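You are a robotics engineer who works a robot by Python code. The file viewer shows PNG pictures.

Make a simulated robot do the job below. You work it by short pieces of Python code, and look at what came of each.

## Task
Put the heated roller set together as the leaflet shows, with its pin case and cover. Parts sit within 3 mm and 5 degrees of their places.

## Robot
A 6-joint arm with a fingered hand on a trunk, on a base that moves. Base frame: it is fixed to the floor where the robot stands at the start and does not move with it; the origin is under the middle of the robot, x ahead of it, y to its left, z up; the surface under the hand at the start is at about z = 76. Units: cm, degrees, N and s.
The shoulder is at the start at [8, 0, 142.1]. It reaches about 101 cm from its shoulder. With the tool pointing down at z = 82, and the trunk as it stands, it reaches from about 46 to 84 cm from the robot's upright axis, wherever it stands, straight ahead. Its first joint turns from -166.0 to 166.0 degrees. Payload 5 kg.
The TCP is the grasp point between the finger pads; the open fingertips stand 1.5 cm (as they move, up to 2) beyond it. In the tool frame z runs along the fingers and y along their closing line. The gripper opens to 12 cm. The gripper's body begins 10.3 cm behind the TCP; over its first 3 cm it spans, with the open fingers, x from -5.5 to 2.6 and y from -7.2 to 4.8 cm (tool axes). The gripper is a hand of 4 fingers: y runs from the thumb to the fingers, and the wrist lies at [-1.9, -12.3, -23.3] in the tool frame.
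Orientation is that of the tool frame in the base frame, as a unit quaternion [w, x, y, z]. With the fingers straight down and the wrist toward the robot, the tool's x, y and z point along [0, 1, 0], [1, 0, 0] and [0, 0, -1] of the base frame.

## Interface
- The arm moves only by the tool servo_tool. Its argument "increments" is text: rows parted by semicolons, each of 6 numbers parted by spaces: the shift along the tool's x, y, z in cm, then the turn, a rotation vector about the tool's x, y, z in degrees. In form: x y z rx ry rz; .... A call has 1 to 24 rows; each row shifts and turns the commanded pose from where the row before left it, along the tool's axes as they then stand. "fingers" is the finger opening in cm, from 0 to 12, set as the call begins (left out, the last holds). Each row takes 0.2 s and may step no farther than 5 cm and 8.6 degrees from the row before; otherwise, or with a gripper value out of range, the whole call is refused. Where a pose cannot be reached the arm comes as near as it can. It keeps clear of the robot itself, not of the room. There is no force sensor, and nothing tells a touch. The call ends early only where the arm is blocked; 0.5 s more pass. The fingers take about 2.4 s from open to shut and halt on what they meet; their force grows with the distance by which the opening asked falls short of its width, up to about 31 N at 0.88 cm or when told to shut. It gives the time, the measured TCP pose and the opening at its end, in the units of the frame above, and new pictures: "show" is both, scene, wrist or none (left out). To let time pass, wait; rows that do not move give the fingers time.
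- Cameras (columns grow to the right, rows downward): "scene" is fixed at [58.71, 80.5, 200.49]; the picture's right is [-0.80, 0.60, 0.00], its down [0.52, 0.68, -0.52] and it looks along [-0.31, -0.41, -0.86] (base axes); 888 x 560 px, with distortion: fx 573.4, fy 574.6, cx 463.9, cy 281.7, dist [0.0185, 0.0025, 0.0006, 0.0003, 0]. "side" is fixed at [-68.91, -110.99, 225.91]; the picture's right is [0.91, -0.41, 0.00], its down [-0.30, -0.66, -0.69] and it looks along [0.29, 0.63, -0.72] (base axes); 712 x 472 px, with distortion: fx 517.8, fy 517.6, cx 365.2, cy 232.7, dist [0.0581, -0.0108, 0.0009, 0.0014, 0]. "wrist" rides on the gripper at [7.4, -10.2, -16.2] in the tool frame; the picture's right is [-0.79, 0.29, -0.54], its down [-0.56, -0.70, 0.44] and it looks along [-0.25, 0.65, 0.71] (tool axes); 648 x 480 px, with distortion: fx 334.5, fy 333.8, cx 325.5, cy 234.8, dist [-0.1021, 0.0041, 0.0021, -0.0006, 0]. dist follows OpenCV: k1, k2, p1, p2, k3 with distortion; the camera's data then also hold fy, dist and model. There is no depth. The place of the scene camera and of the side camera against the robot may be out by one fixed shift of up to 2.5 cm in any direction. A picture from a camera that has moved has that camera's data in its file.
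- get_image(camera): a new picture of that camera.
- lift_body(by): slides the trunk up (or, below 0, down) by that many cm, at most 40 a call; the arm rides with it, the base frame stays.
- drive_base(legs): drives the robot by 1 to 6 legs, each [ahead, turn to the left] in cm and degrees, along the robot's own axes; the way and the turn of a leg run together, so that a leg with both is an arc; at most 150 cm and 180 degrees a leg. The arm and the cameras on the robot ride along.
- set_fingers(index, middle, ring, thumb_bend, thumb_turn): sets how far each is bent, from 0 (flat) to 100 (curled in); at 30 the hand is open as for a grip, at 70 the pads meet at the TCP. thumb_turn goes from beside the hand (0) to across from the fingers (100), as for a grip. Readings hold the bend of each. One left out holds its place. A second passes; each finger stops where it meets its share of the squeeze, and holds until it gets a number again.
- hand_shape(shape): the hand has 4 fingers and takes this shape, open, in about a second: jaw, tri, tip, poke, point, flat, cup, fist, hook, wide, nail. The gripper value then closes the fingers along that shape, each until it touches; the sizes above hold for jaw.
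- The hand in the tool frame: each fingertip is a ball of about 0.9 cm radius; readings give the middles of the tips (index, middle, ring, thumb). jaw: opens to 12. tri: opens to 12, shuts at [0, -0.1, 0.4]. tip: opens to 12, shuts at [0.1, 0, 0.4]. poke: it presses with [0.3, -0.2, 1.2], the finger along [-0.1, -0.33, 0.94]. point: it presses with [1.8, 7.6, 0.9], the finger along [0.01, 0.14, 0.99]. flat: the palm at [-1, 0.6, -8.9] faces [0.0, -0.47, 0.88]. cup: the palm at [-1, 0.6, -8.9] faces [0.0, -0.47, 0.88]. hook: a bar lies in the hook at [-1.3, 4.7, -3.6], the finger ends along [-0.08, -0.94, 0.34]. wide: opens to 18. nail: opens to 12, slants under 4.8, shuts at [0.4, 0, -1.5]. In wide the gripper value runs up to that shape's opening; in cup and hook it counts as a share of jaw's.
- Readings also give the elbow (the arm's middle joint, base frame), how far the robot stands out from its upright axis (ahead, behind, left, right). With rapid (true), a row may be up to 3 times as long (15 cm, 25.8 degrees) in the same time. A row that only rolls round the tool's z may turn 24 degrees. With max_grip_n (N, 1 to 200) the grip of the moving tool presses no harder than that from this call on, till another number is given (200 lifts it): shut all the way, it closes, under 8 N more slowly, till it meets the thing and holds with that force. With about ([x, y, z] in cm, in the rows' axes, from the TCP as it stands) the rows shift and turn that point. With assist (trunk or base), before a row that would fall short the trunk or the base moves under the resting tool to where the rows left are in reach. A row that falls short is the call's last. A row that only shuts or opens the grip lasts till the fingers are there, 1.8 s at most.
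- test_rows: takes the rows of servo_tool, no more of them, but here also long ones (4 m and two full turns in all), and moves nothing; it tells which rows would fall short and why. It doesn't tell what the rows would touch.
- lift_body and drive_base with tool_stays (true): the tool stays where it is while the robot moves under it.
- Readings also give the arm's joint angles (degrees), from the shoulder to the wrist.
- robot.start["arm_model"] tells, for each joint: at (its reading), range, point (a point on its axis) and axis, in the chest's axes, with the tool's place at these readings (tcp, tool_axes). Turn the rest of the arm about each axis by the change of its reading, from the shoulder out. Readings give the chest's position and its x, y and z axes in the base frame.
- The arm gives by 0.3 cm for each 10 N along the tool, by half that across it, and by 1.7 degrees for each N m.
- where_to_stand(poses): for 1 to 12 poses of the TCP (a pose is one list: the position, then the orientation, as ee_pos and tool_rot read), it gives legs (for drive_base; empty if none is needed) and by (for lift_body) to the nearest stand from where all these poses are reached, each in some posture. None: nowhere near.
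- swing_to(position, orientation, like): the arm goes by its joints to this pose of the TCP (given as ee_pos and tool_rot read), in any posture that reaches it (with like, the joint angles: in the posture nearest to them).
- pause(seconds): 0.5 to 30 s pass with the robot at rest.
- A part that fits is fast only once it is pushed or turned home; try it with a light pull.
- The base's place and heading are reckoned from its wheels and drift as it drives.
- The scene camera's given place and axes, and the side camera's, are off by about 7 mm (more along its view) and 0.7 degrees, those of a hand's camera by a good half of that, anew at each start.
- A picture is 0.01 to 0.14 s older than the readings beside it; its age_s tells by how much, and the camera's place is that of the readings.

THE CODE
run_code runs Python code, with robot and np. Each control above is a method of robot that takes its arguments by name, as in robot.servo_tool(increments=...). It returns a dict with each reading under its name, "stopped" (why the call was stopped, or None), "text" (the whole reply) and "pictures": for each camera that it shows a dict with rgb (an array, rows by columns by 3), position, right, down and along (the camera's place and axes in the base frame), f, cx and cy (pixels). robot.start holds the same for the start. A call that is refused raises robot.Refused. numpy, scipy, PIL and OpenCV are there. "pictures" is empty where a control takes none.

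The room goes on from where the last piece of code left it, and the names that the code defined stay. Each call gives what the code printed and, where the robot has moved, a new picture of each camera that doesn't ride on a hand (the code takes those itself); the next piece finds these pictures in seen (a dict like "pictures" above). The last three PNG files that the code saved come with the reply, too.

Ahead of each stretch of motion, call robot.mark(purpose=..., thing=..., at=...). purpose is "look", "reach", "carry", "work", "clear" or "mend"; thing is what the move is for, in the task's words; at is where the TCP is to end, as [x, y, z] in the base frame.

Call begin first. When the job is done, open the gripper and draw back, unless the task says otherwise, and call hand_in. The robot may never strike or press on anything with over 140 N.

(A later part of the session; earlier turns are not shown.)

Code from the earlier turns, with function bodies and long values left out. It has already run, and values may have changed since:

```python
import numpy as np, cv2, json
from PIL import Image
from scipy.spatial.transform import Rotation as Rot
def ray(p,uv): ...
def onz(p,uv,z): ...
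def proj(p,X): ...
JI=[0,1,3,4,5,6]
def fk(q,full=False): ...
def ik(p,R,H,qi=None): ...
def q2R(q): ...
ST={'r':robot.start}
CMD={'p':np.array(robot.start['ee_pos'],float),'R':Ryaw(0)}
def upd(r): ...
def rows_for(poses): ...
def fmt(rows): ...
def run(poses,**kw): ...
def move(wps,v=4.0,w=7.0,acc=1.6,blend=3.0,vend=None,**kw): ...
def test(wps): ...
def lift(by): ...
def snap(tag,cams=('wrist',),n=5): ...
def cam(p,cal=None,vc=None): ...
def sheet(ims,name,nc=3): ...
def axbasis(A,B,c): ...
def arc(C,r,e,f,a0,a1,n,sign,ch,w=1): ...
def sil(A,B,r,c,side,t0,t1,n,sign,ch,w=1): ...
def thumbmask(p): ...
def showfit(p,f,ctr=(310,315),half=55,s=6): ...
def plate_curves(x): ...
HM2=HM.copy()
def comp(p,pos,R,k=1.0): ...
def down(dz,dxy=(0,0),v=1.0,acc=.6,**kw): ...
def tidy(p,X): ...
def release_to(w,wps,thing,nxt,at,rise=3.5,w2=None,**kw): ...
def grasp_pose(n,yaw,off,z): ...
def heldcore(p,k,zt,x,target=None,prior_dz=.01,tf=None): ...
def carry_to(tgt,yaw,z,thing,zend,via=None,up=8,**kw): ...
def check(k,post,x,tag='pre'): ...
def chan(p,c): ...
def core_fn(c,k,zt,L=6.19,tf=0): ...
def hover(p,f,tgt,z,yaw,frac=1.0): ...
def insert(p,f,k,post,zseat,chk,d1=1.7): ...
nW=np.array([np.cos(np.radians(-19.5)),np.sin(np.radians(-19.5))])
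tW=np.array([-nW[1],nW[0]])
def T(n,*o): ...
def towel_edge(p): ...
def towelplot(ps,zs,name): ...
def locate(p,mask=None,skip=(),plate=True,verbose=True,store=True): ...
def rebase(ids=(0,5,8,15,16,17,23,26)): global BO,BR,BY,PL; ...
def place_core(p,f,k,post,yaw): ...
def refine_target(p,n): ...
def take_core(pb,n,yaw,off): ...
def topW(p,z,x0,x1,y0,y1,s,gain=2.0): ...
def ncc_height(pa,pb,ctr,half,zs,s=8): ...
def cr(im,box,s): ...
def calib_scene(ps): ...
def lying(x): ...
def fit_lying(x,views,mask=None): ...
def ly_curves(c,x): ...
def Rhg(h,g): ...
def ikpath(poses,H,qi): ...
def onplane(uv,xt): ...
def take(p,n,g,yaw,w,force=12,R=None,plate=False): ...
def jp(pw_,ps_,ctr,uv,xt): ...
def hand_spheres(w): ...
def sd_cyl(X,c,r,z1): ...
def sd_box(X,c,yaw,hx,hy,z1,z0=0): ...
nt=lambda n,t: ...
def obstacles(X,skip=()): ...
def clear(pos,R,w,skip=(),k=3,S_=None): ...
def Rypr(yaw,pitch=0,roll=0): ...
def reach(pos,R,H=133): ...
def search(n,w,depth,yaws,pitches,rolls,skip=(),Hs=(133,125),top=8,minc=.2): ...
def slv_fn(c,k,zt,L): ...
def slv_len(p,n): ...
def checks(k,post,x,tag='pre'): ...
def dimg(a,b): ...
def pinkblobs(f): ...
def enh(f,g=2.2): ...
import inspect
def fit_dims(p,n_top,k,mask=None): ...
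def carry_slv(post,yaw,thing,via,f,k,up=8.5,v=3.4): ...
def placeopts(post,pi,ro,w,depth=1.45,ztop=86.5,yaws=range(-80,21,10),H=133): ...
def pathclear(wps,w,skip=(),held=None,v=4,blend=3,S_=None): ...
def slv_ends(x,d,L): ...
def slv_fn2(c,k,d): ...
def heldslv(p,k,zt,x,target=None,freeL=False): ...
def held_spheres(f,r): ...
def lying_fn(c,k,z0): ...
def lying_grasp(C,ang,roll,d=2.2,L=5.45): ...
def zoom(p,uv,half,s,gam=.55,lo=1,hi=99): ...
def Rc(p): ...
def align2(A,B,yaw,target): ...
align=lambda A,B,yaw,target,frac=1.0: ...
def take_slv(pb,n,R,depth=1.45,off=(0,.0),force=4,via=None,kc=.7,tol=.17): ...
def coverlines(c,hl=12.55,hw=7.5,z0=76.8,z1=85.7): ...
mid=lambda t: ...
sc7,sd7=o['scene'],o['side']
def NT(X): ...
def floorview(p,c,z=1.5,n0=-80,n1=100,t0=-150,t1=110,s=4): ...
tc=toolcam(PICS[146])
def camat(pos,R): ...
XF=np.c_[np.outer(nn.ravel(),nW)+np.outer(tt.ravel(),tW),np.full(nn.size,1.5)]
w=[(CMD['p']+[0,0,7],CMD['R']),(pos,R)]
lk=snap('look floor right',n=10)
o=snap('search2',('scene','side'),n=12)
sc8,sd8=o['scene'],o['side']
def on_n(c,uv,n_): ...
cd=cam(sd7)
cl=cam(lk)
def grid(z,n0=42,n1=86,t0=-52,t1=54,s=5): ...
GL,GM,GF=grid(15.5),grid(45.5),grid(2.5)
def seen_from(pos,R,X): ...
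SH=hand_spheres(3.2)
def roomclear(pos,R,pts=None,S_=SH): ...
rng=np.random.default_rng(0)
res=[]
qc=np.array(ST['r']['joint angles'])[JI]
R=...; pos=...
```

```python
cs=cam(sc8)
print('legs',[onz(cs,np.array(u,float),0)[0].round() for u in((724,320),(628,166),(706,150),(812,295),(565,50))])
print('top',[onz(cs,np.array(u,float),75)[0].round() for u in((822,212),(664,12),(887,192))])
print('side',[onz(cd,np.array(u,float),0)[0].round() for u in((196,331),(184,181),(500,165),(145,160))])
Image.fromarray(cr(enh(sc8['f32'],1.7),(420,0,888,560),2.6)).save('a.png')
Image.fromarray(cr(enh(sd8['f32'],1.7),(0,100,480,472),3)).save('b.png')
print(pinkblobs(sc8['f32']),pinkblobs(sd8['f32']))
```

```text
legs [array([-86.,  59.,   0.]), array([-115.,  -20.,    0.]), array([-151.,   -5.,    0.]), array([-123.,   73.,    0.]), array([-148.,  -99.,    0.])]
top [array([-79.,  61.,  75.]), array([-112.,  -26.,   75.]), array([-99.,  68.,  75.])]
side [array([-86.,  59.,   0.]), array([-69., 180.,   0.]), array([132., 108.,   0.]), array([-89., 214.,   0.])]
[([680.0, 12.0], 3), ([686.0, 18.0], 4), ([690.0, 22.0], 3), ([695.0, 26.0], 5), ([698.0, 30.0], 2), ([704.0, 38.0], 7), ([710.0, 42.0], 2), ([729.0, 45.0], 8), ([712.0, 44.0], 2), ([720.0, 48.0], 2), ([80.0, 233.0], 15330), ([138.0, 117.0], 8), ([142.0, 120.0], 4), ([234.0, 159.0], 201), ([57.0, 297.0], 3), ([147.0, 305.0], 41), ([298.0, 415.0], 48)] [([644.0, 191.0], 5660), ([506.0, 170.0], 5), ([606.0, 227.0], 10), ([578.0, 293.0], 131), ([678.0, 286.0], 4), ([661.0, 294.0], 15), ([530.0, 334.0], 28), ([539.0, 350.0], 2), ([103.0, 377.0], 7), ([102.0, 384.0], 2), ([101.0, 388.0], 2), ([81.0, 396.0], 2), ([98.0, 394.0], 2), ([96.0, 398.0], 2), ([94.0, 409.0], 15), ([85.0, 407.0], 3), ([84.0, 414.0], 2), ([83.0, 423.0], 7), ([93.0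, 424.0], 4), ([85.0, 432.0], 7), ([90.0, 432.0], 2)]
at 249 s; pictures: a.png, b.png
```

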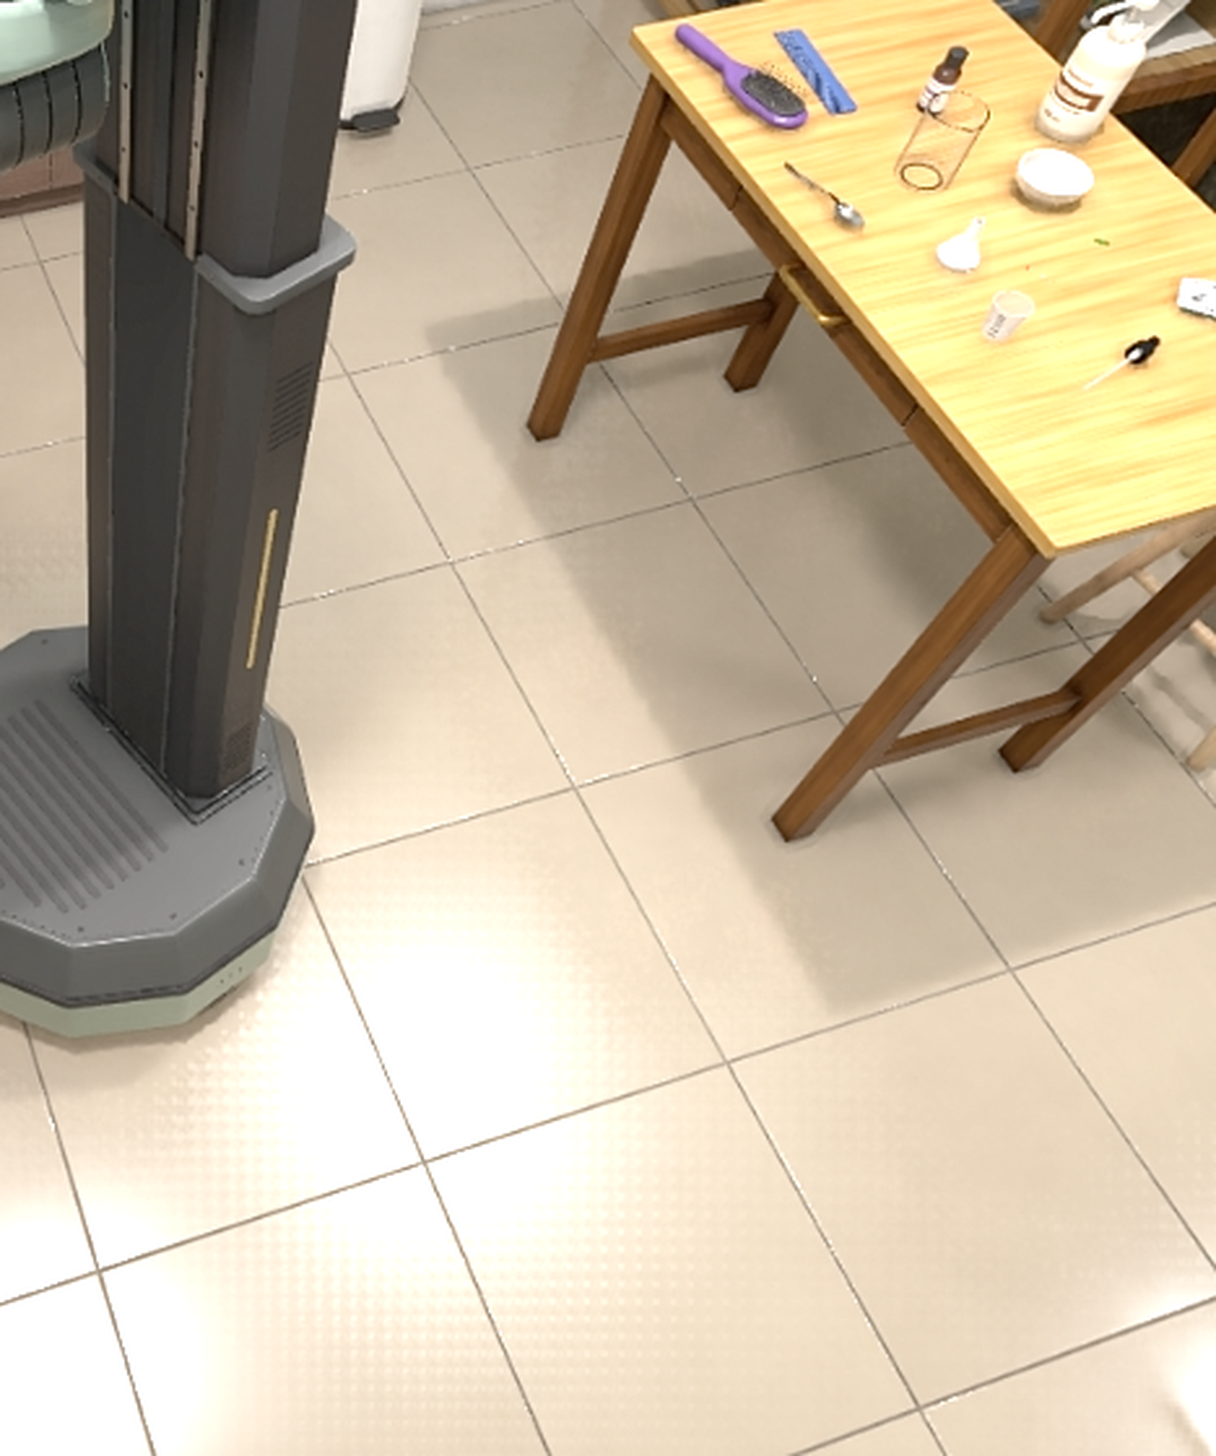

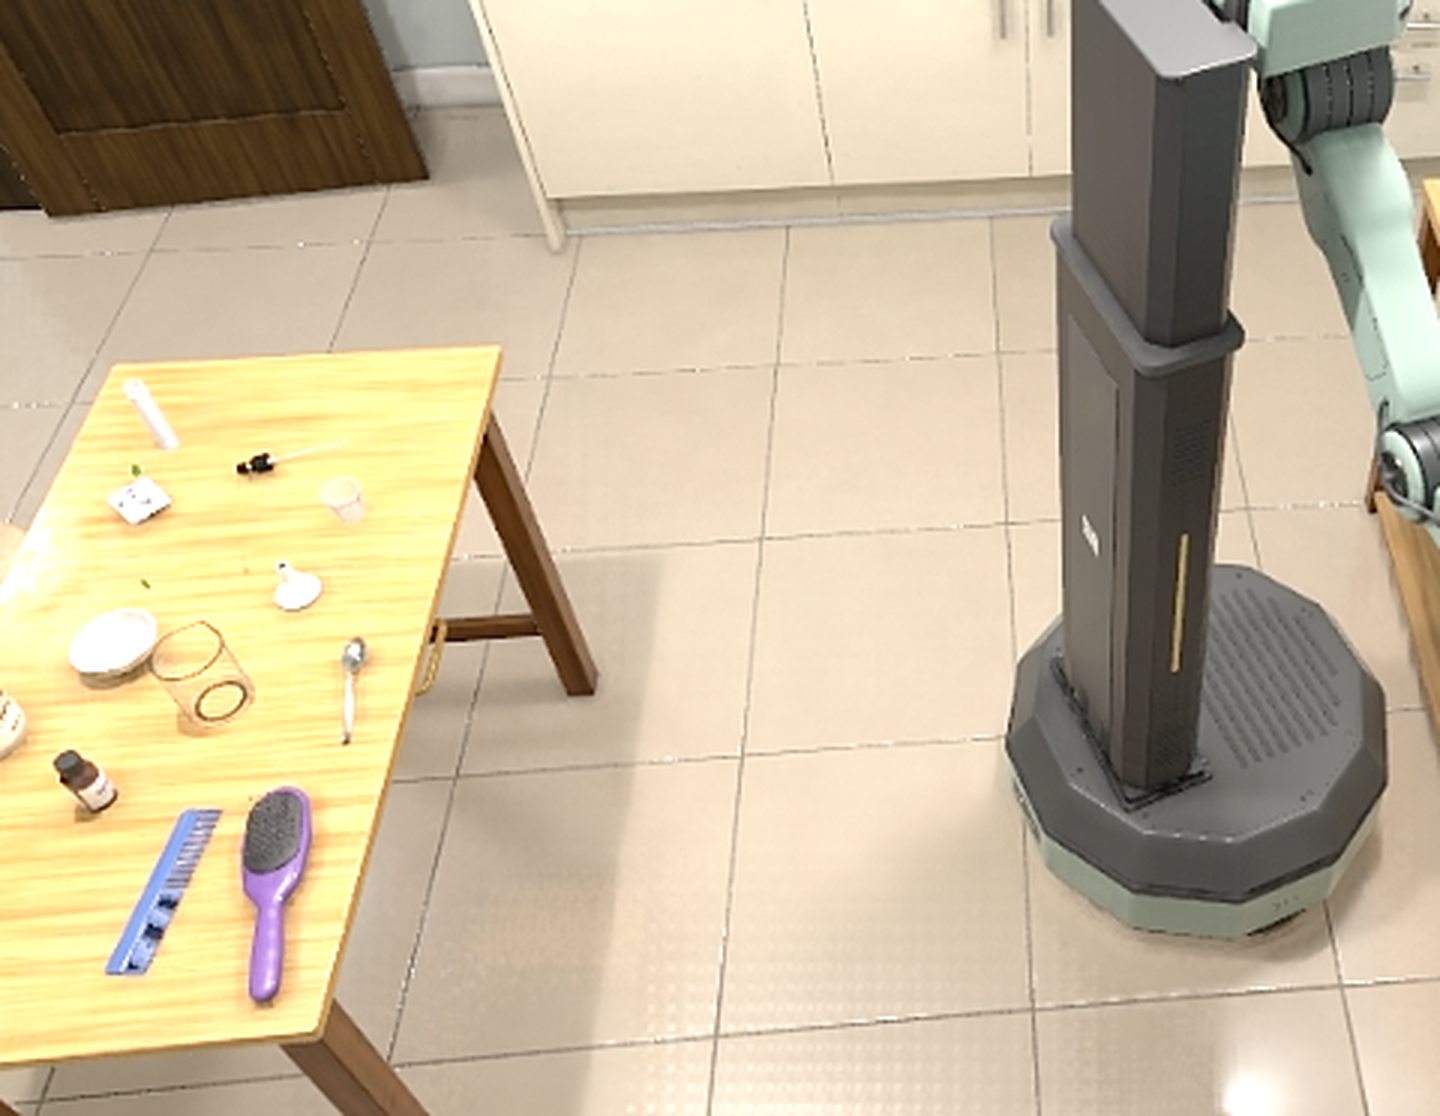

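```python
import warnings;warnings.filterwarnings('ignore')
def score(q,show=False):
    a,R,pts=fk(q,True);cz=(a+R@tc['position'])[2];H1=max(72,53-cz);H2=max(72,19-cz)
    cl_=[roomclear(a+[0,0,H],R,pts+[0,0,H]) for H in (133,H1,H2)];m=min(min(c_) for c_ in cl_)
    p1,p2=a+[0,0,H1],a+[0,0,H2]
    L_=(seen_from(p1,R,GL)|seen_from(p2,R,GL)).mean();M_=seen_from(p1,R,GM).mean();F_=seen_from(p2,R,GF).mean()
    if show: print(q.round(),'H',round(H1),round(H2),'camz',round(cz+H2),p2.round(),cl_,'cov',L_.round(2),M_.round(2),F_.round(2))
    return L_+.5*M_+1.2*F_-.1*max(0,6-m)-.0012*abs(q[5]-qc[5])
lo=np.array([90,10,12,-20,-108,-170]);hi=np.array([150,70,80,100,-60,170]);out=[]
for q_ in ([116,34,27,30,-105,-18],[129,50,13,36,-107,-101],[118,41,23,59,-106,136],[125,45,20,60,-105,-30],[125,45,20,60,-105,40]):
    q=np.array(q_,float);b=score(q)
    for it in range(350):
        q2=np.clip(q+rng.normal(size=6)*[4,4,4,6,3,10]*(1 if it<200 else .4),lo,hi);s2=score(q2)
        if s2>b: q,b=q2,s2
    print(round(b,2),end=' ');score(q,True);out.append(q)
```

```text
2.62 [ 149.   44.   17.   22. -106.   46.] H 104 72 camz 21 [-21. -32.  11.] [(np.float64(46.5), np.float64(44.4), np.float64(67.0)), (np.float64(35.3), np.float64(16.9), np.float64(37.8)), (np.float64(24.9), np.float64(6.5), np.float64(6.0))] cov 1.0 1.0 1.0
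2.4 [ 140.   42.   16.   40. -106. -117.] H 104 72 camz 21 [-14. -35.   8.] [(np.float64(36.8), np.float64(43.6), np.float64(66.9)), (np.float64(34.2), np.float64(15.4), np.float64(37.4)), (np.float64(24.9), np.float64(6.2), np.float64(5.9))] cov 0.96 0.95 0.9
2.56 [ 133.   36.   12.   72. -108.   99.] H 115 81 camz 19 [ -3. -49.  26.] [(np.float64(22.2), np.float64(47.7), np.float64(68.9)), (np.float64(22.2), np.float64(30.6), np.float64(51.0)), (np.float64(22.2), np.float64(6.2), np.float64(17.0))] cov 1.0 1.0 1.0
2.63 [ 149.   42.   20.   23. -107.   45.] H 104 72 camz 21 [-20. -33.  12.] [(np.float64(45.5), np.float64(44.4), np.float64(67.0)), (np.float64(35.1), np.float64(16.7), np.float64(37.6)), (np.float64(24.9), np.float64(6.3), np.float64(6.0))] cov 1.0 1.0 1.0
2.62 [ 148.   44.   18.   23. -106.   48.] H 104 72 camz 21 [-20. -34.  11.] [(np.float64(44.7), np.float64(44.5), np.float64(67.0)), (np.float64(35.3), np.float64(17.2), np.float64(37.9)), (np.float64(24.9), np.float64(6.9), np.float64(6.0))] cov 1.0 1.0 1.0
at 249 s; pictures: none, as the robot has not moved
```

```python
qt=np.array([132,36,16,70,-105,95.]);score(qt,True)
def jpath(q1,H,step=(4.2,7.8)):
    q0_,_=ik(CMD['p'],CMD['R'],H,np.array(ST['r']['joint angles'])[JI]);N=4
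    while True:
        s_=np.linspace(0,1,N+1)[1:];s_=.7*(s_-np.sin(2*np.pi*s_)/(2*np.pi)*.6)+.3*s_
        ps=[];cl_=[]
        for u in s_:
            a,R,pts=fk(q0_+(q1-q0_)*u,True);ps.append((a+[0,0,H],Rot.from_matrix(R).as_matrix()));cl_.append(roomclear(a+[0,0,H],R,pts+[0,0,H]))
        al=[(CMD['p'],CMD['R'])]+ps
        if all(np.linalg.norm(b[0]-a[0])<step[0] and np.degrees(Rot.from_matrix(a[1].T@b[1]).magnitude())<step[1] for a,b in zip(al,al[1:])): break
        N+=1
    print('rows',N,'clear',np.min(cl_,0));return ps
ps=jpath(qt,133);print(robot.test_rows(increments=fmt(rows_for(ps[::-1][::2][::-1])))['text'])
robot.mark(purpose='mend',thing='lost pink sleeve',at=tidy(0,ps[-1][0]-[0,0,18]))
r=run(ps);assert not r['stopped']
lift(-18)
lk2=snap('look shelves',n=10);print(pinkblobs(lk2['f32']))
Image.fromarray(cr(enh(lk2['f32'],1.8),(0,0,648,480),2.4)).save('a.png')
```

```text
[ 132.   36.   16.   70. -105.   95.] H 113 79 camz 19 [ -3. -50.  24.] [(np.float64(22.3), np.float64(47.7), np.float64(69.7)), (np.float64(22.2), np.float64(29.4), np.float64(50.1)), (np.float64(22.2), np.float64(6.1), np.float64(16.1))] cov 0.96 0.62 0.95
rows 36 clear [13.9 47.7 69.7]
would fall short: row 13, 14, 15, 16, 17, 18 (row 13: the arm would meet the robot's body; short by 1.5 cm and 14.0 degrees; no clear posture reaches the last pose from here; it does with the base -10.0 cm ahead and 0.0 to the left and the trunk moved by -15.0; with assist the robot looks for a place from which the rows are in reach)
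fingertips at the last pose, as now bent (base frame): [[-1.2, -50.3, 75.2], [-0.5, -48.8, 76.9], [-6.9, -44.0, 78.1], [-4.5, -51.5, 78.9]]
t 255.2 pos [1.15, -54.9, 78.37] err [ 4.17 -4.52  1.18] rot err [-35.23  32.22  25.1 ] w 3.05 H 133.0 stop None q [121.6, 38.0, 0.0, 32.7, 51.5, -100.5, 63.9]
t 257.8 pos [1.23, -54.84, 60.36] err [ 4.25 -4.46  1.17] rot err [-35.3   32.08  25.16] w 3.05 H 115.37 stop None q [121.6, 38.7, 0.0, 30.9, 51.4, -99.8, 63.0]
[([404.0, 374.0], 5), ([413.0, 378.0], 36), ([359.0, 382.0], 7), ([361.0, 383.0], 5), ([362.0, 388.0], 2), ([393.0, 399.0], 62), ([438.0, 392.0], 68)]
at 258 s; pictures: scene, side, a.png
```

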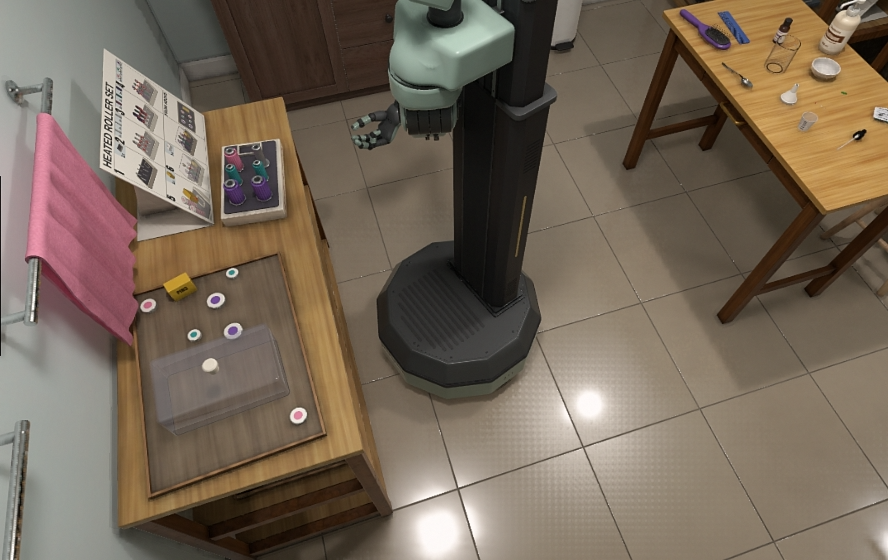

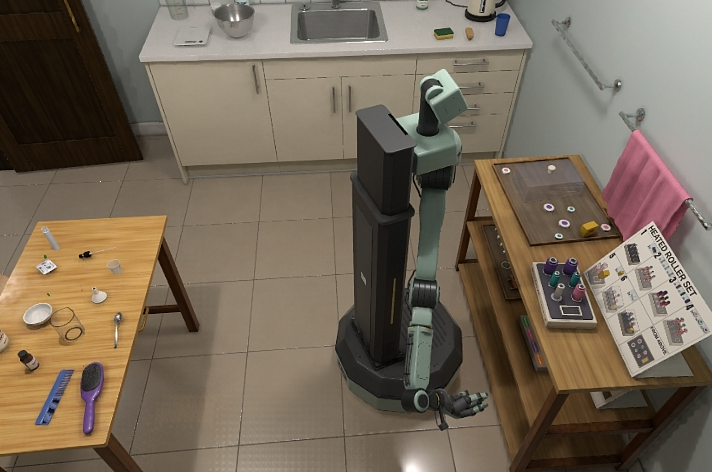

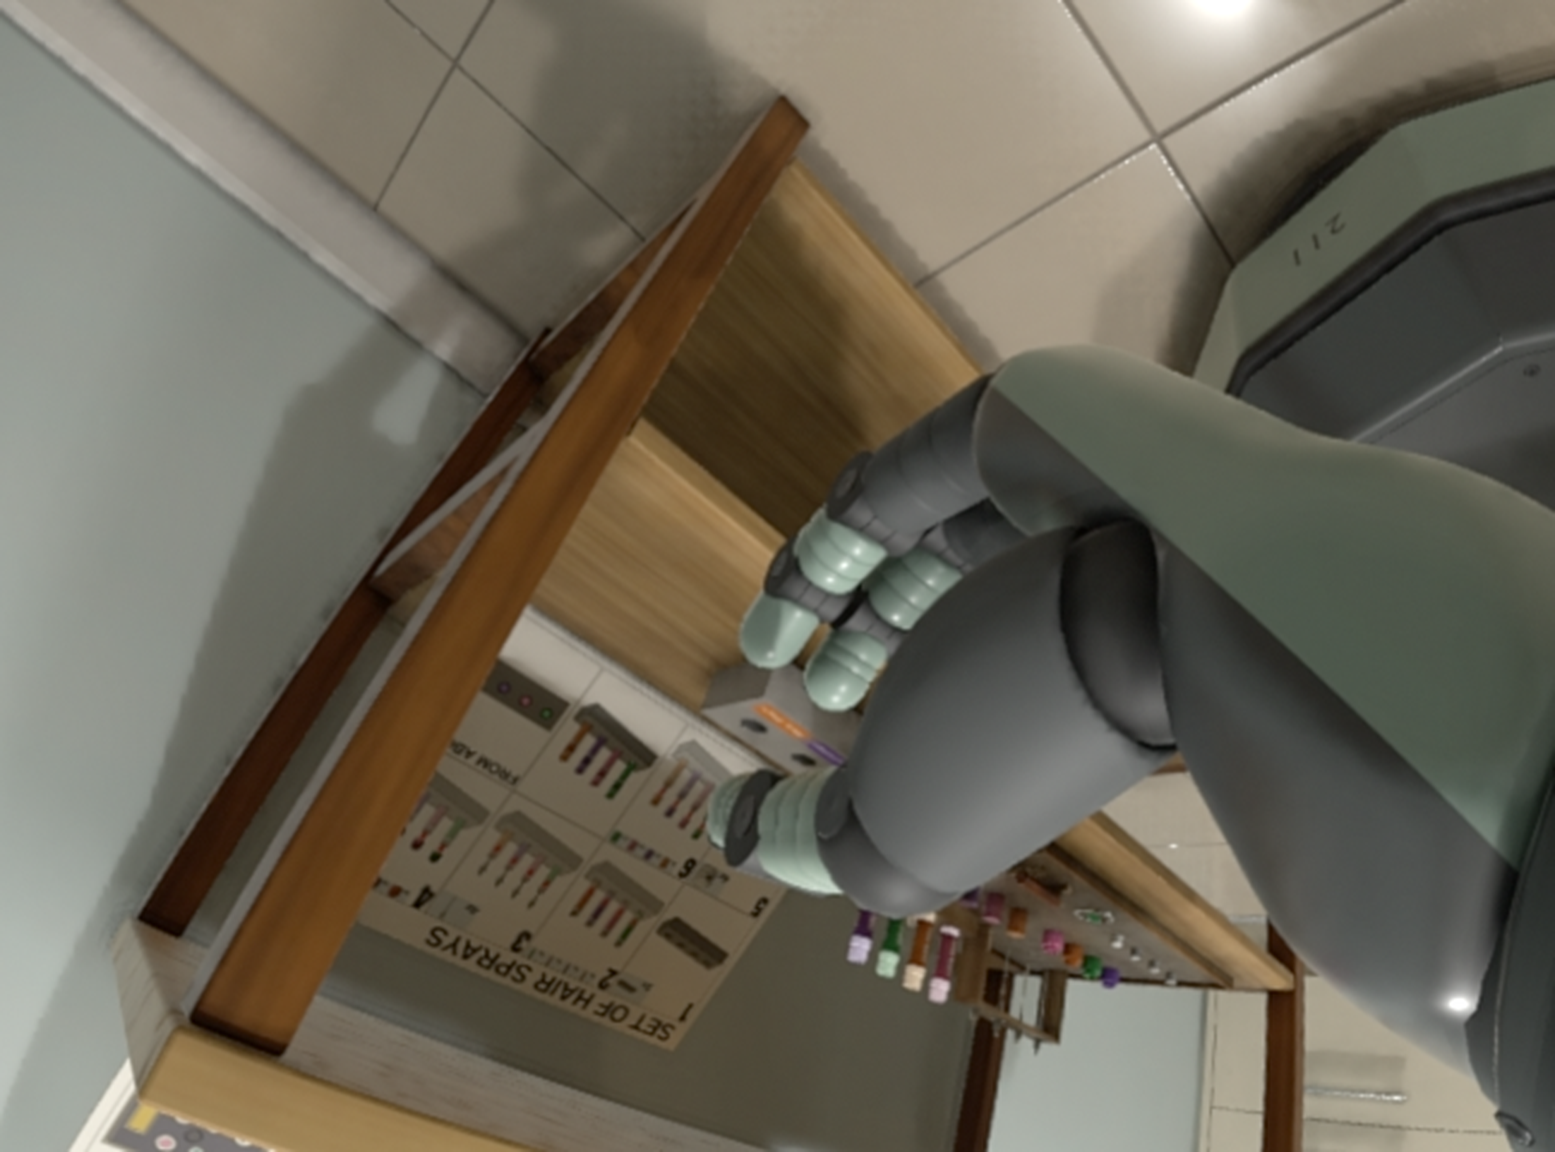

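```python
r=ST['r'];print(r['text'])
CMD['p']=np.array(r['ee_pos'],float);CMD['R']=q2R(r['tool_rot'])
print(robot.test_rows(increments='0 0 0 0 0 0')['text'])
c2=cam(lk2);print([on_n(c2,np.array(u)/2.4,39.5) for u in((797,162),(985,375),(808,122),(640,420),(780,535))])
Image.fromarray(cr(enh(lk2['f32'],2.4),(280,300,560,460),5)).save('a.png')
```

```text
time_s: 257.8
ee_pos: [1.23, -54.84, 60.36]
tool_rot: [-0.504, 0.423, -0.52, 0.545]
gripper_width: 3.05
shape: tri
bend: [60.0, 60.0, 95.0, 60.0, 100.0]
fingertips: [[1.21, 2.44, 0.56], [-1.16, 2.46, 0.57], [-3.33, -0.82, -6.5], [0.11, -2.59, 0.36]]
joint angles: [121.6, 38.7, 0.0, 30.9, 51.4, -99.8, 63.0]
elbow: [-6.83, -24.35, 85.9]
trunk travel left (down, up): [-43.0, 41.0]
robot x, y, heading: [0.02, 0.03, 0.0]
stands out: [29.6, 29.6, 33.8, 61.9]
chest position: [0.01, -0.03, 115.37]
chest axes: [[1.0, 0.0, 0.0002], [0.0, 1.0, 0.0002], [-0.0002, -0.0002, 1.0]]
every row is in reach
fingertips at the last pose, as now bent (base frame): [[1.7, -56.0, 57.9], [2.0, -53.6, 58.1], [-4.9, -50.7, 60.8], [1.2, -55.2, 63.0]]
[(np.float64(-52.9), np.float64(7.0)), (np.float64(-26.7), np.float64(7.1)), (np.float64(-53.9), np.float64(1.1)), (np.float64(-53.2), np.float64(39.1)), (np.float64(-41.6), np.float64(38.9))]
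at 258 s; pictures: scene, side, a.png
```

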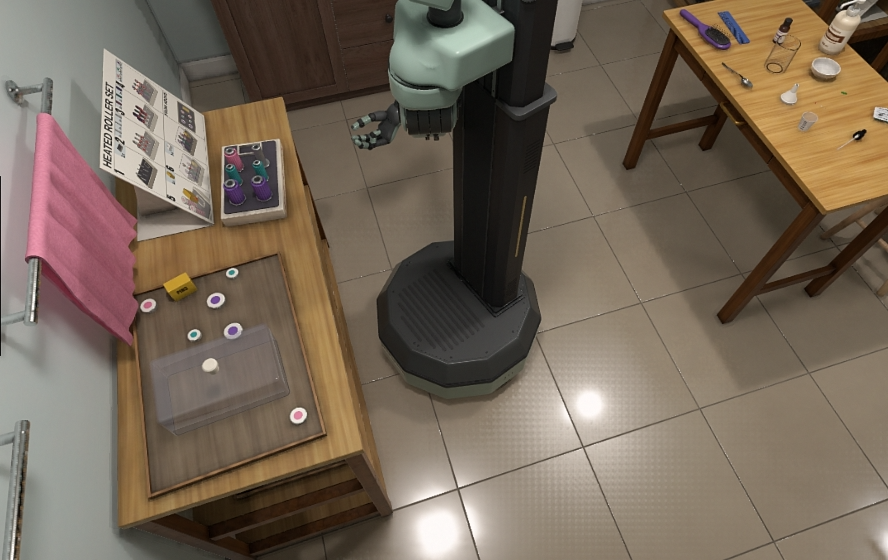

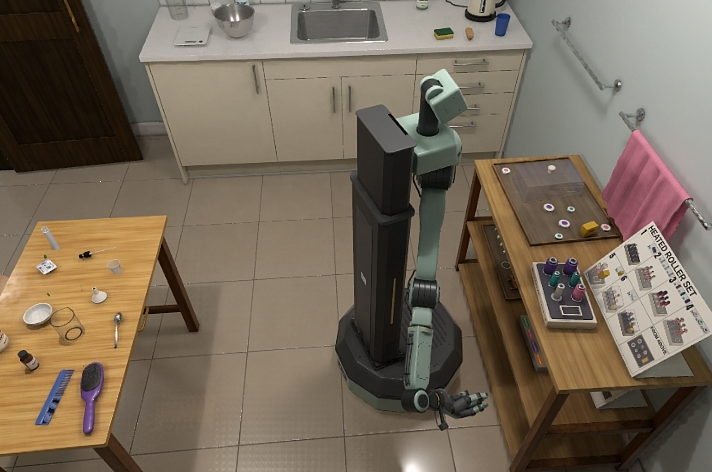

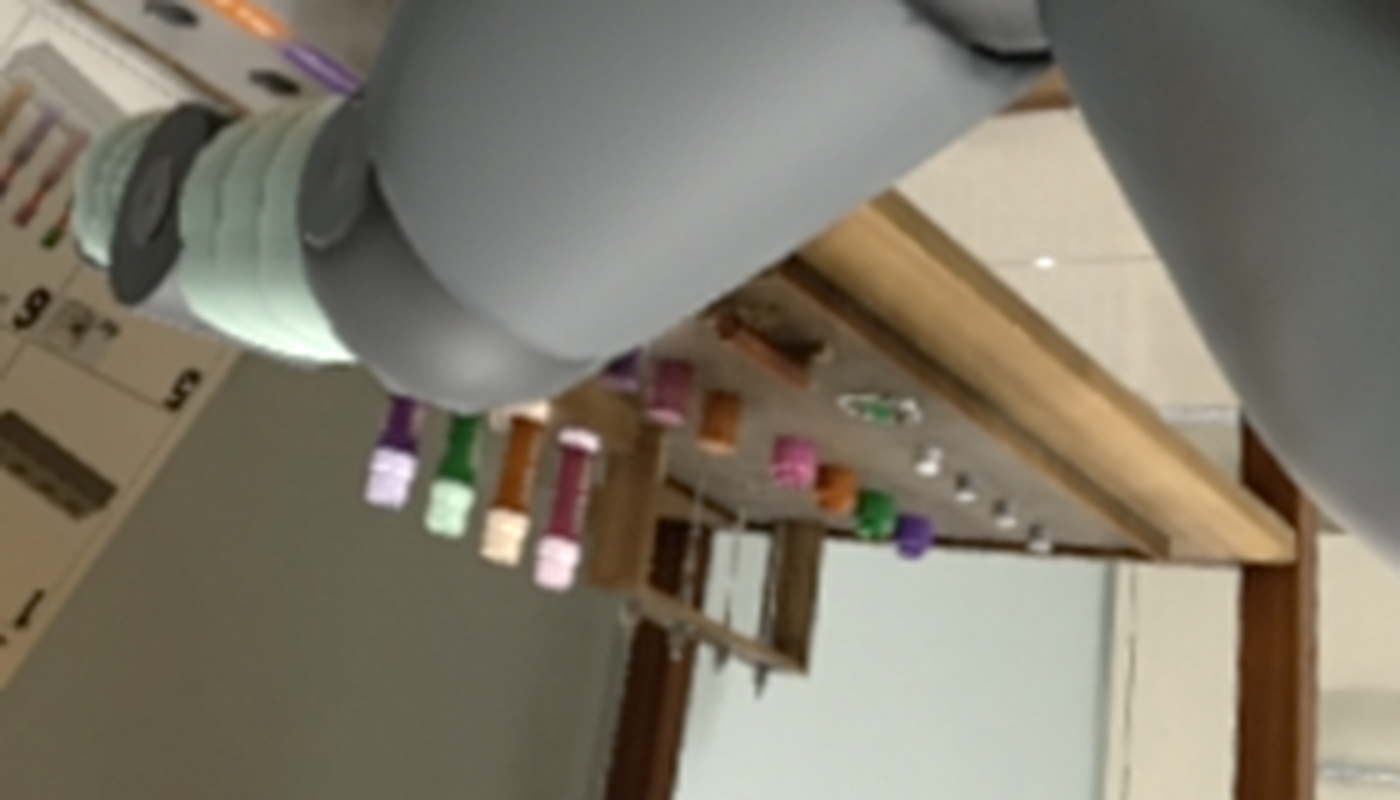

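```python
GL,GM,GF=grid(11),grid(43),grid(2.6)
def seen_from(pos,R,X):
    c=camat(pos,R);v=X-c['position'];ok=v@c['along']>.55*np.linalg.norm(v,axis=1);uv=proj(c,X)
    ok&=(uv[:,0]>3)&(uv[:,0]<644)&(uv[:,1]>3)&(uv[:,1]<476);ii=np.clip(np.nan_to_num(uv).round(),0,[647,479]).astype(int);ok&=HM2[ii[:,1],ii[:,0]]==0
    for zz in (76.1,74,41,39,9,7):
        s_=(zz-c['position'][2])/v[:,2];Y=c['position']+v*s_[:,None];nn,tt=Y[:,:2]@nW,Y[:,:2]@tW
        ok&=~((s_>0)&(s_<1)&(nn>39)&(nn<88)&(tt>-56.5)&(tt<57.5))
    return ok
qc=np.array(ST['r']['joint angles'])[JI]
def score(q,show=False):
    a,R,pts=fk(q,True);cz=(a+R@tc['position'])[2];H1=np.clip(32-cz,72.5,115);H2=max(72.5,8-cz)
    cl_=[roomclear(a+[0,0,H],R,pts+[0,0,H]) for H in (115,H1,H2)];m=min(min(c_) for c_ in cl_)
    p1,p2=a+[0,0,H1],a+[0,0,H2]
    L_=(seen_from(p1,R,GL)|seen_from(p2,R,GL)).mean();F_=seen_from(p2,R,GF).mean();M_=seen_from(a+[0,0,115],R,GM).mean()
    if show: print(q.round(),'H',round(H1),round(H2),'camz',round(cz+H2),p2.round(),np.array(cl_).tolist(),'cov',L_.round(2),M_.round(2),F_.round(2))
    return L_+1.2*F_-.1*max(0,4.5-m)-.001*np.abs(q-qc).sum()
lo=np.array([90,10,10,-20,-108,-170]);hi=np.array([119,70,80,120,-60,170]);out=[]
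for q_ in ([119,38,15,55,-105,100],[119,38,15,55,-105,140],[119,38,15,75,-105,120],[119,38,15,35,-105,30],[119,38,15,75,-105,30]):
    q=np.array(q_,float);b=score(q)
    for it in range(400):
        q2=np.clip(q+rng.normal(size=6)*[4,4,4,6,3,10]*(1 if it<200 else .4),lo,hi);s2=score(q2)
        if s2>b: q,b=q2,s2
    print(round(b,2),end=' ');score(q,True);out.append(q)
```

```text
2.11 [ 119.   40.   10.   59. -106.  114.] H 95 72 camz 9 [  8. -49.  13.] [[13.0, 29.9, 50.0], [13.0, 13.5, 30.2], [13.0, 4.7, 7.5]] cov 1.0 1.0 1.0
2.11 [ 119.   39.   13.   67. -101.  114.] H 94 72 camz 10 [  7. -54.  14.] [[11.9, 32.1, 51.1], [11.9, 16.3, 30.2], [11.9, 4.6, 8.6]] cov 1.0 1.0 1.0
2.11 [ 119.   40.   10.   60. -106.  112.] H 95 72 camz 10 [  9. -49.  14.] [[12.5, 30.4, 50.4], [12.5, 13.8, 30.2], [12.5, 4.8, 7.9]] cov 1.0 1.0 1.0
1.19 [ 119.   40.   16.   37. -101.   22.] H 83 72 camz 22 [  5. -42.  11.] [[17.7, 26.7, 47.1], [17.7, 10.1, 14.8], [17.7, 5.9, 4.6]] cov 1.0 0.99 0.22
1.21 [119.  46.  15.  31. -90.  63.] H 83 72 camz 22 [ -1. -52.  10.] [[20.5, 31.2, 47.4], [20.5, 17.1, 15.1], [20.5, 11.6, 4.9]] cov 1.0 0.98 0.22
at 258 s; pictures: none, as the robot has not moved
```

```python
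qt=np.array([117.5,40,14,64,-102,112.]);score(qt,True)
ps=jpath(qt,115.2);tx=robot.test_rows(increments=fmt(rows_for(ps)))['text'];print(tx)
assert tx.startswith('every row')
robot.mark(purpose='mend',thing='lost pink sleeve',at=tidy(0,ps[-1][0]-[0,0,21]))
r=run(ps);assert not r['stopped'] and np.linalg.norm(np.array(r['ee_pos'])-CMD['p'])<1.5
lk3=snap('look shelves 2',n=10);print(pinkblobs(lk3['f32']))
lift(-21)
lk4=snap('look lower shelf',n=10);print(pinkblobs(lk4['f32']))
Image.fromarray(cr(enh(lk3['f32'],1.8),(0,0,648,480),2.2)).rotate(150).save('a.png')
Image.fromarray(cr(enh(lk4['f32'],1.8),(0,0,648,480),2.2)).save('b.png')
```

```text
[ 118.   40.   14.   64. -102.  112.] H 92 72 camz 12 [  8. -54.  15.] [[11.3, 33.1, 52.7], [11.3, 16.6, 30.2], [11.3, 6.0, 10.2]] cov 1.0 0.89 0.61
rows 12 clear [11.3 33.2 52.7]
every row is in reach
fingertips at the last pose, as now bent (base frame): [[9.4, -52.9, 55.4], [9.9, -51.8, 57.5], [2.9, -49.2, 60.4], [6.9, -55.8, 58.8]]
t 260.8 pos [7.97, -53.71, 57.6] err [-0.12 -0.02 -0.07] rot err [-0.02  0.08  0.01] w 3.05 H 115.02 stop None q [117.6, 38.9, 0.0, 16.7, 64.1, -102.7, 113.5]
[([381.0, 71.0], 76), ([459.0, 115.0], 73), ([432.0, 128.0], 62), ([266.0, 236.0], 2), ([488.0, 375.0], 590), ([448.0, 419.0], 1232)]
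t 263.6 pos [7.93, -53.73, 36.67] err [-0.16 -0.04 -0.  ] rot err [-0.02  0.15 -0.04] w 3.05 H 94.13 stop None q [117.6, 38.3, 0.0, 18.0, 64.3, -102.9, 114.0]
[([412.0, 117.0], 78)]
at 264 s; pictures: scene, side, a.png, b.png
```

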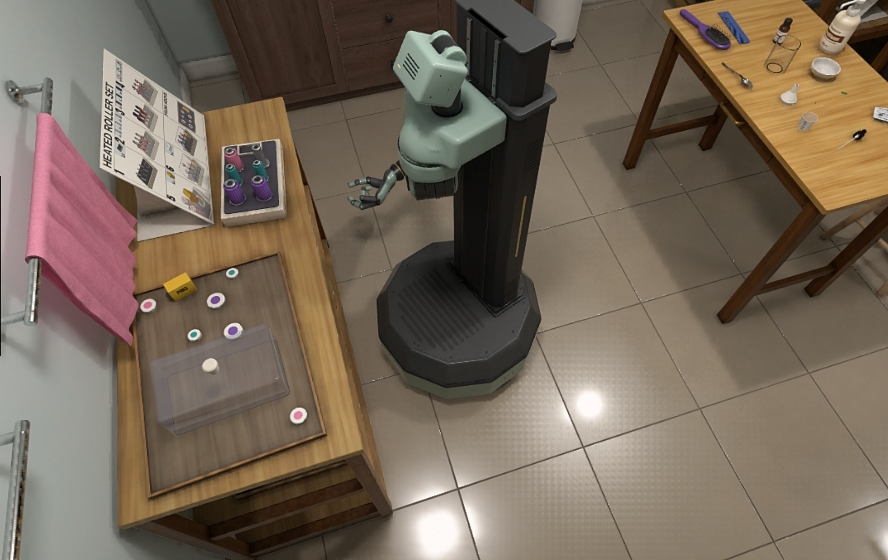

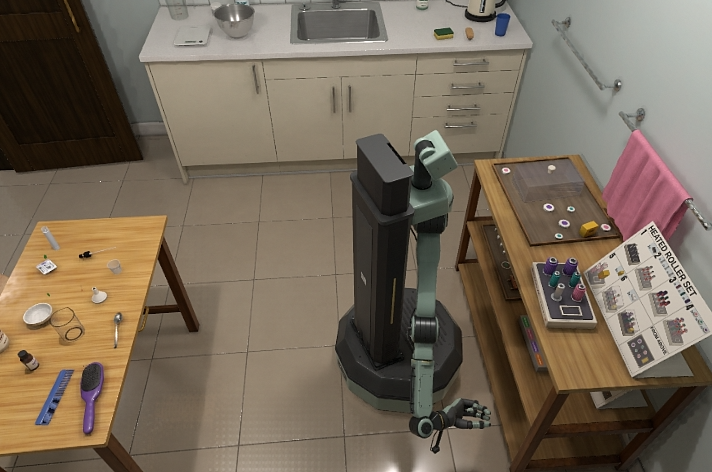

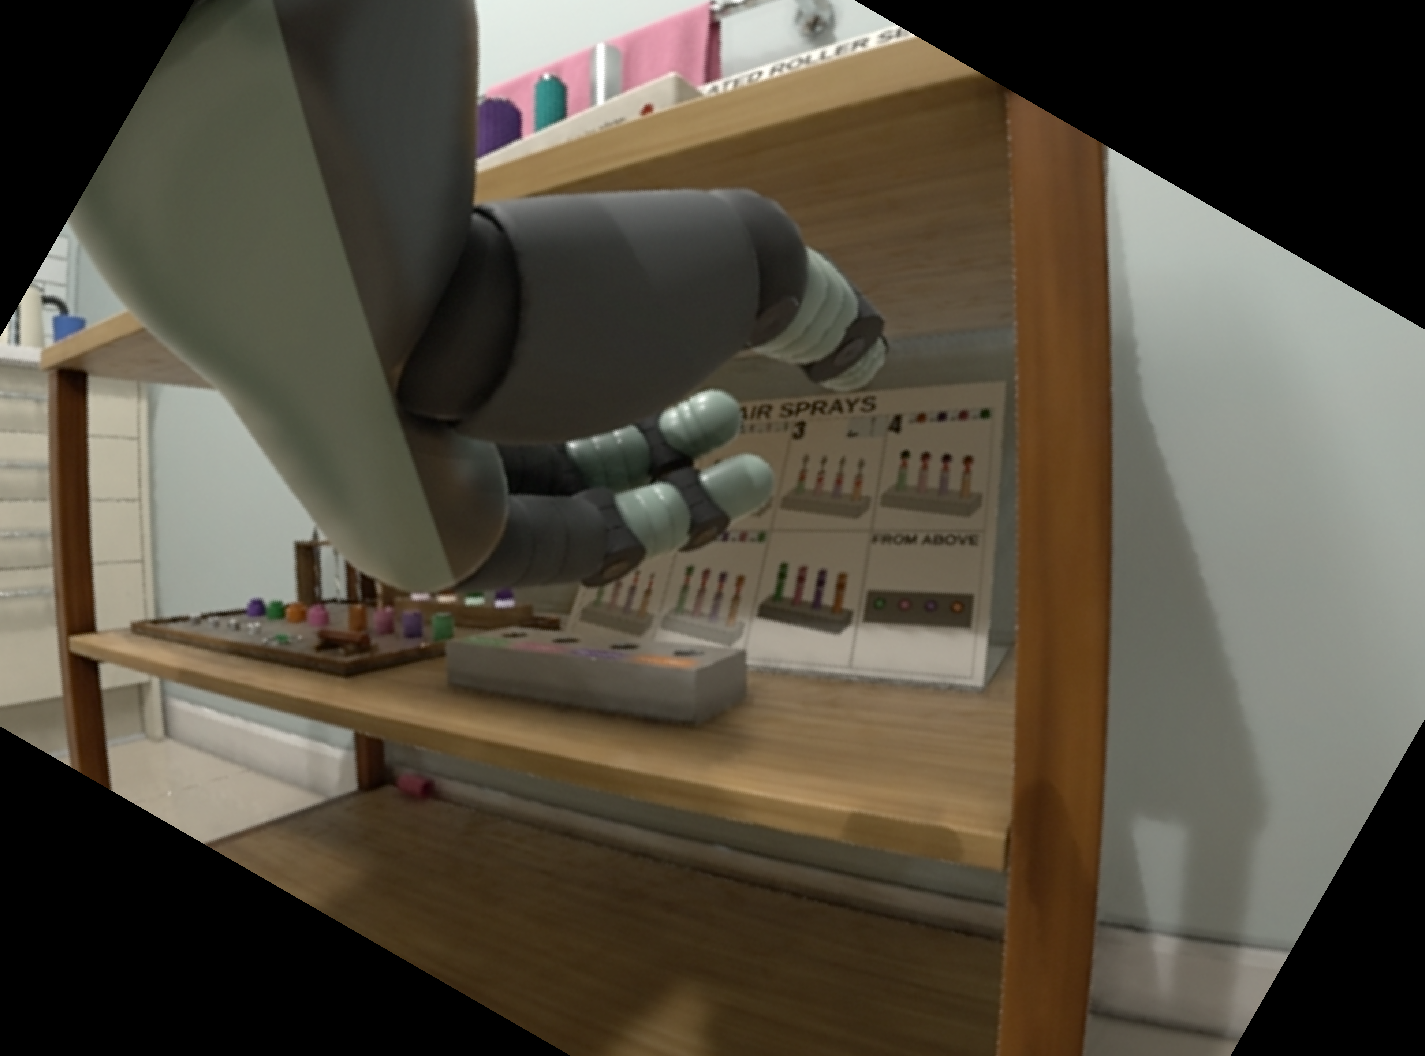

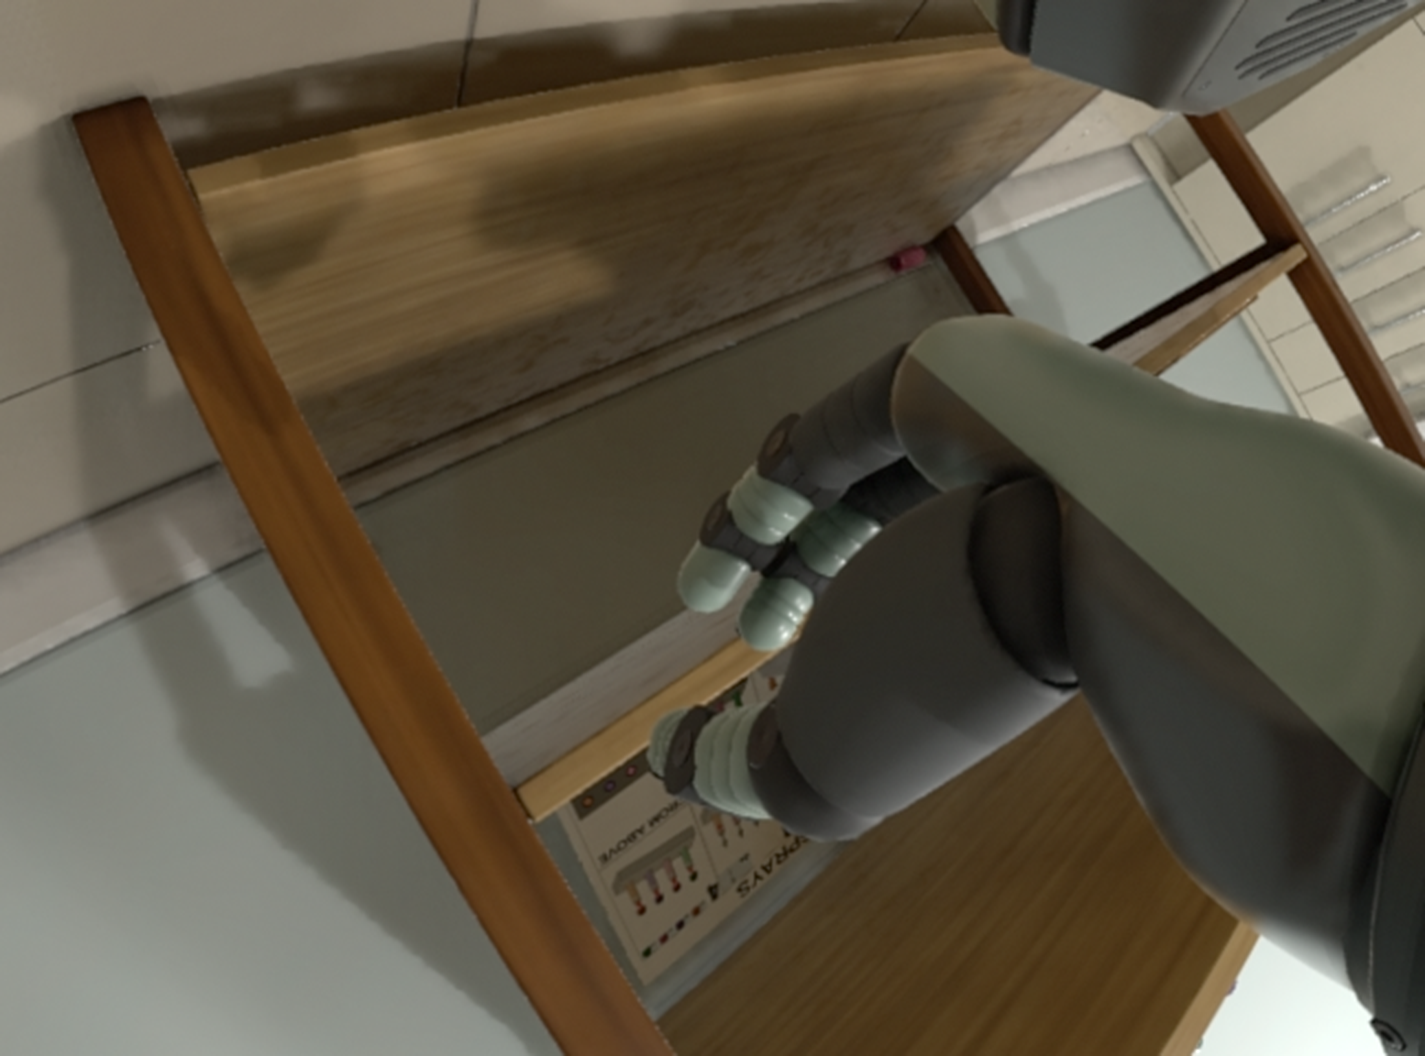

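```python
lk4=snap('look lower shelf b',n=24)
c3,c4=cam(lk3),cam(lk4)
def rotzoom(p,uv,half,s,ang,gam=.7):
    M=cv2.getRotationMatrix2D((float(uv[0]),float(uv[1])),ang,s);M[:,2]+=np.array([half*s,half*s])-np.array(uv,float)
    im=cv2.warpAffine(p['f32'],M,(2*half*s,2*half*s),flags=cv2.INTER_CUBIC);a,b=np.percentile(im,[.5,99]);return (255*np.clip((im-a)/(b-a),0,1)**gam).astype(np.uint8),cv2.invertAffineTransform(M)
A3,M3=rotzoom(lk3,(383,70),35,12,150);A4,M4=rotzoom(lk4,(414,116),35,12,145)
sheet([A3,A4],'a.png',2)
def closest(cs_,uvs):
    A=np.zeros((3,3));b=np.zeros(3)
    for c,u in zip(cs_,uvs):
        d=np.ravel(ray(c,np.array(u,float)));d=d/np.linalg.norm(d);P=np.eye(3)-np.outer(d,d);A+=P;b+=P@c['position']
    return np.linalg.solve(A,b)
X=closest([c3,c4],[(381,71),(412.5,117.3)]);print(X,NT(X))
for z in (10,10.6,11.2): print(z,NT(onz(c3,np.array([381.,71]),z)),NT(onz(c4,np.array([412.5,117.3]),z)))
```

```text
[94.86 11.4   8.96] [[85.6, 42.4]]
10 [[83.8, 40.2]] [[82.3, 38.3]]
10.6 [[82.8, 38.9]] [[80.4, 35.9]]
11.2 [[81.7, 37.6]] [[78.5, 33.6]]
at 264 s; pictures: a.png
```

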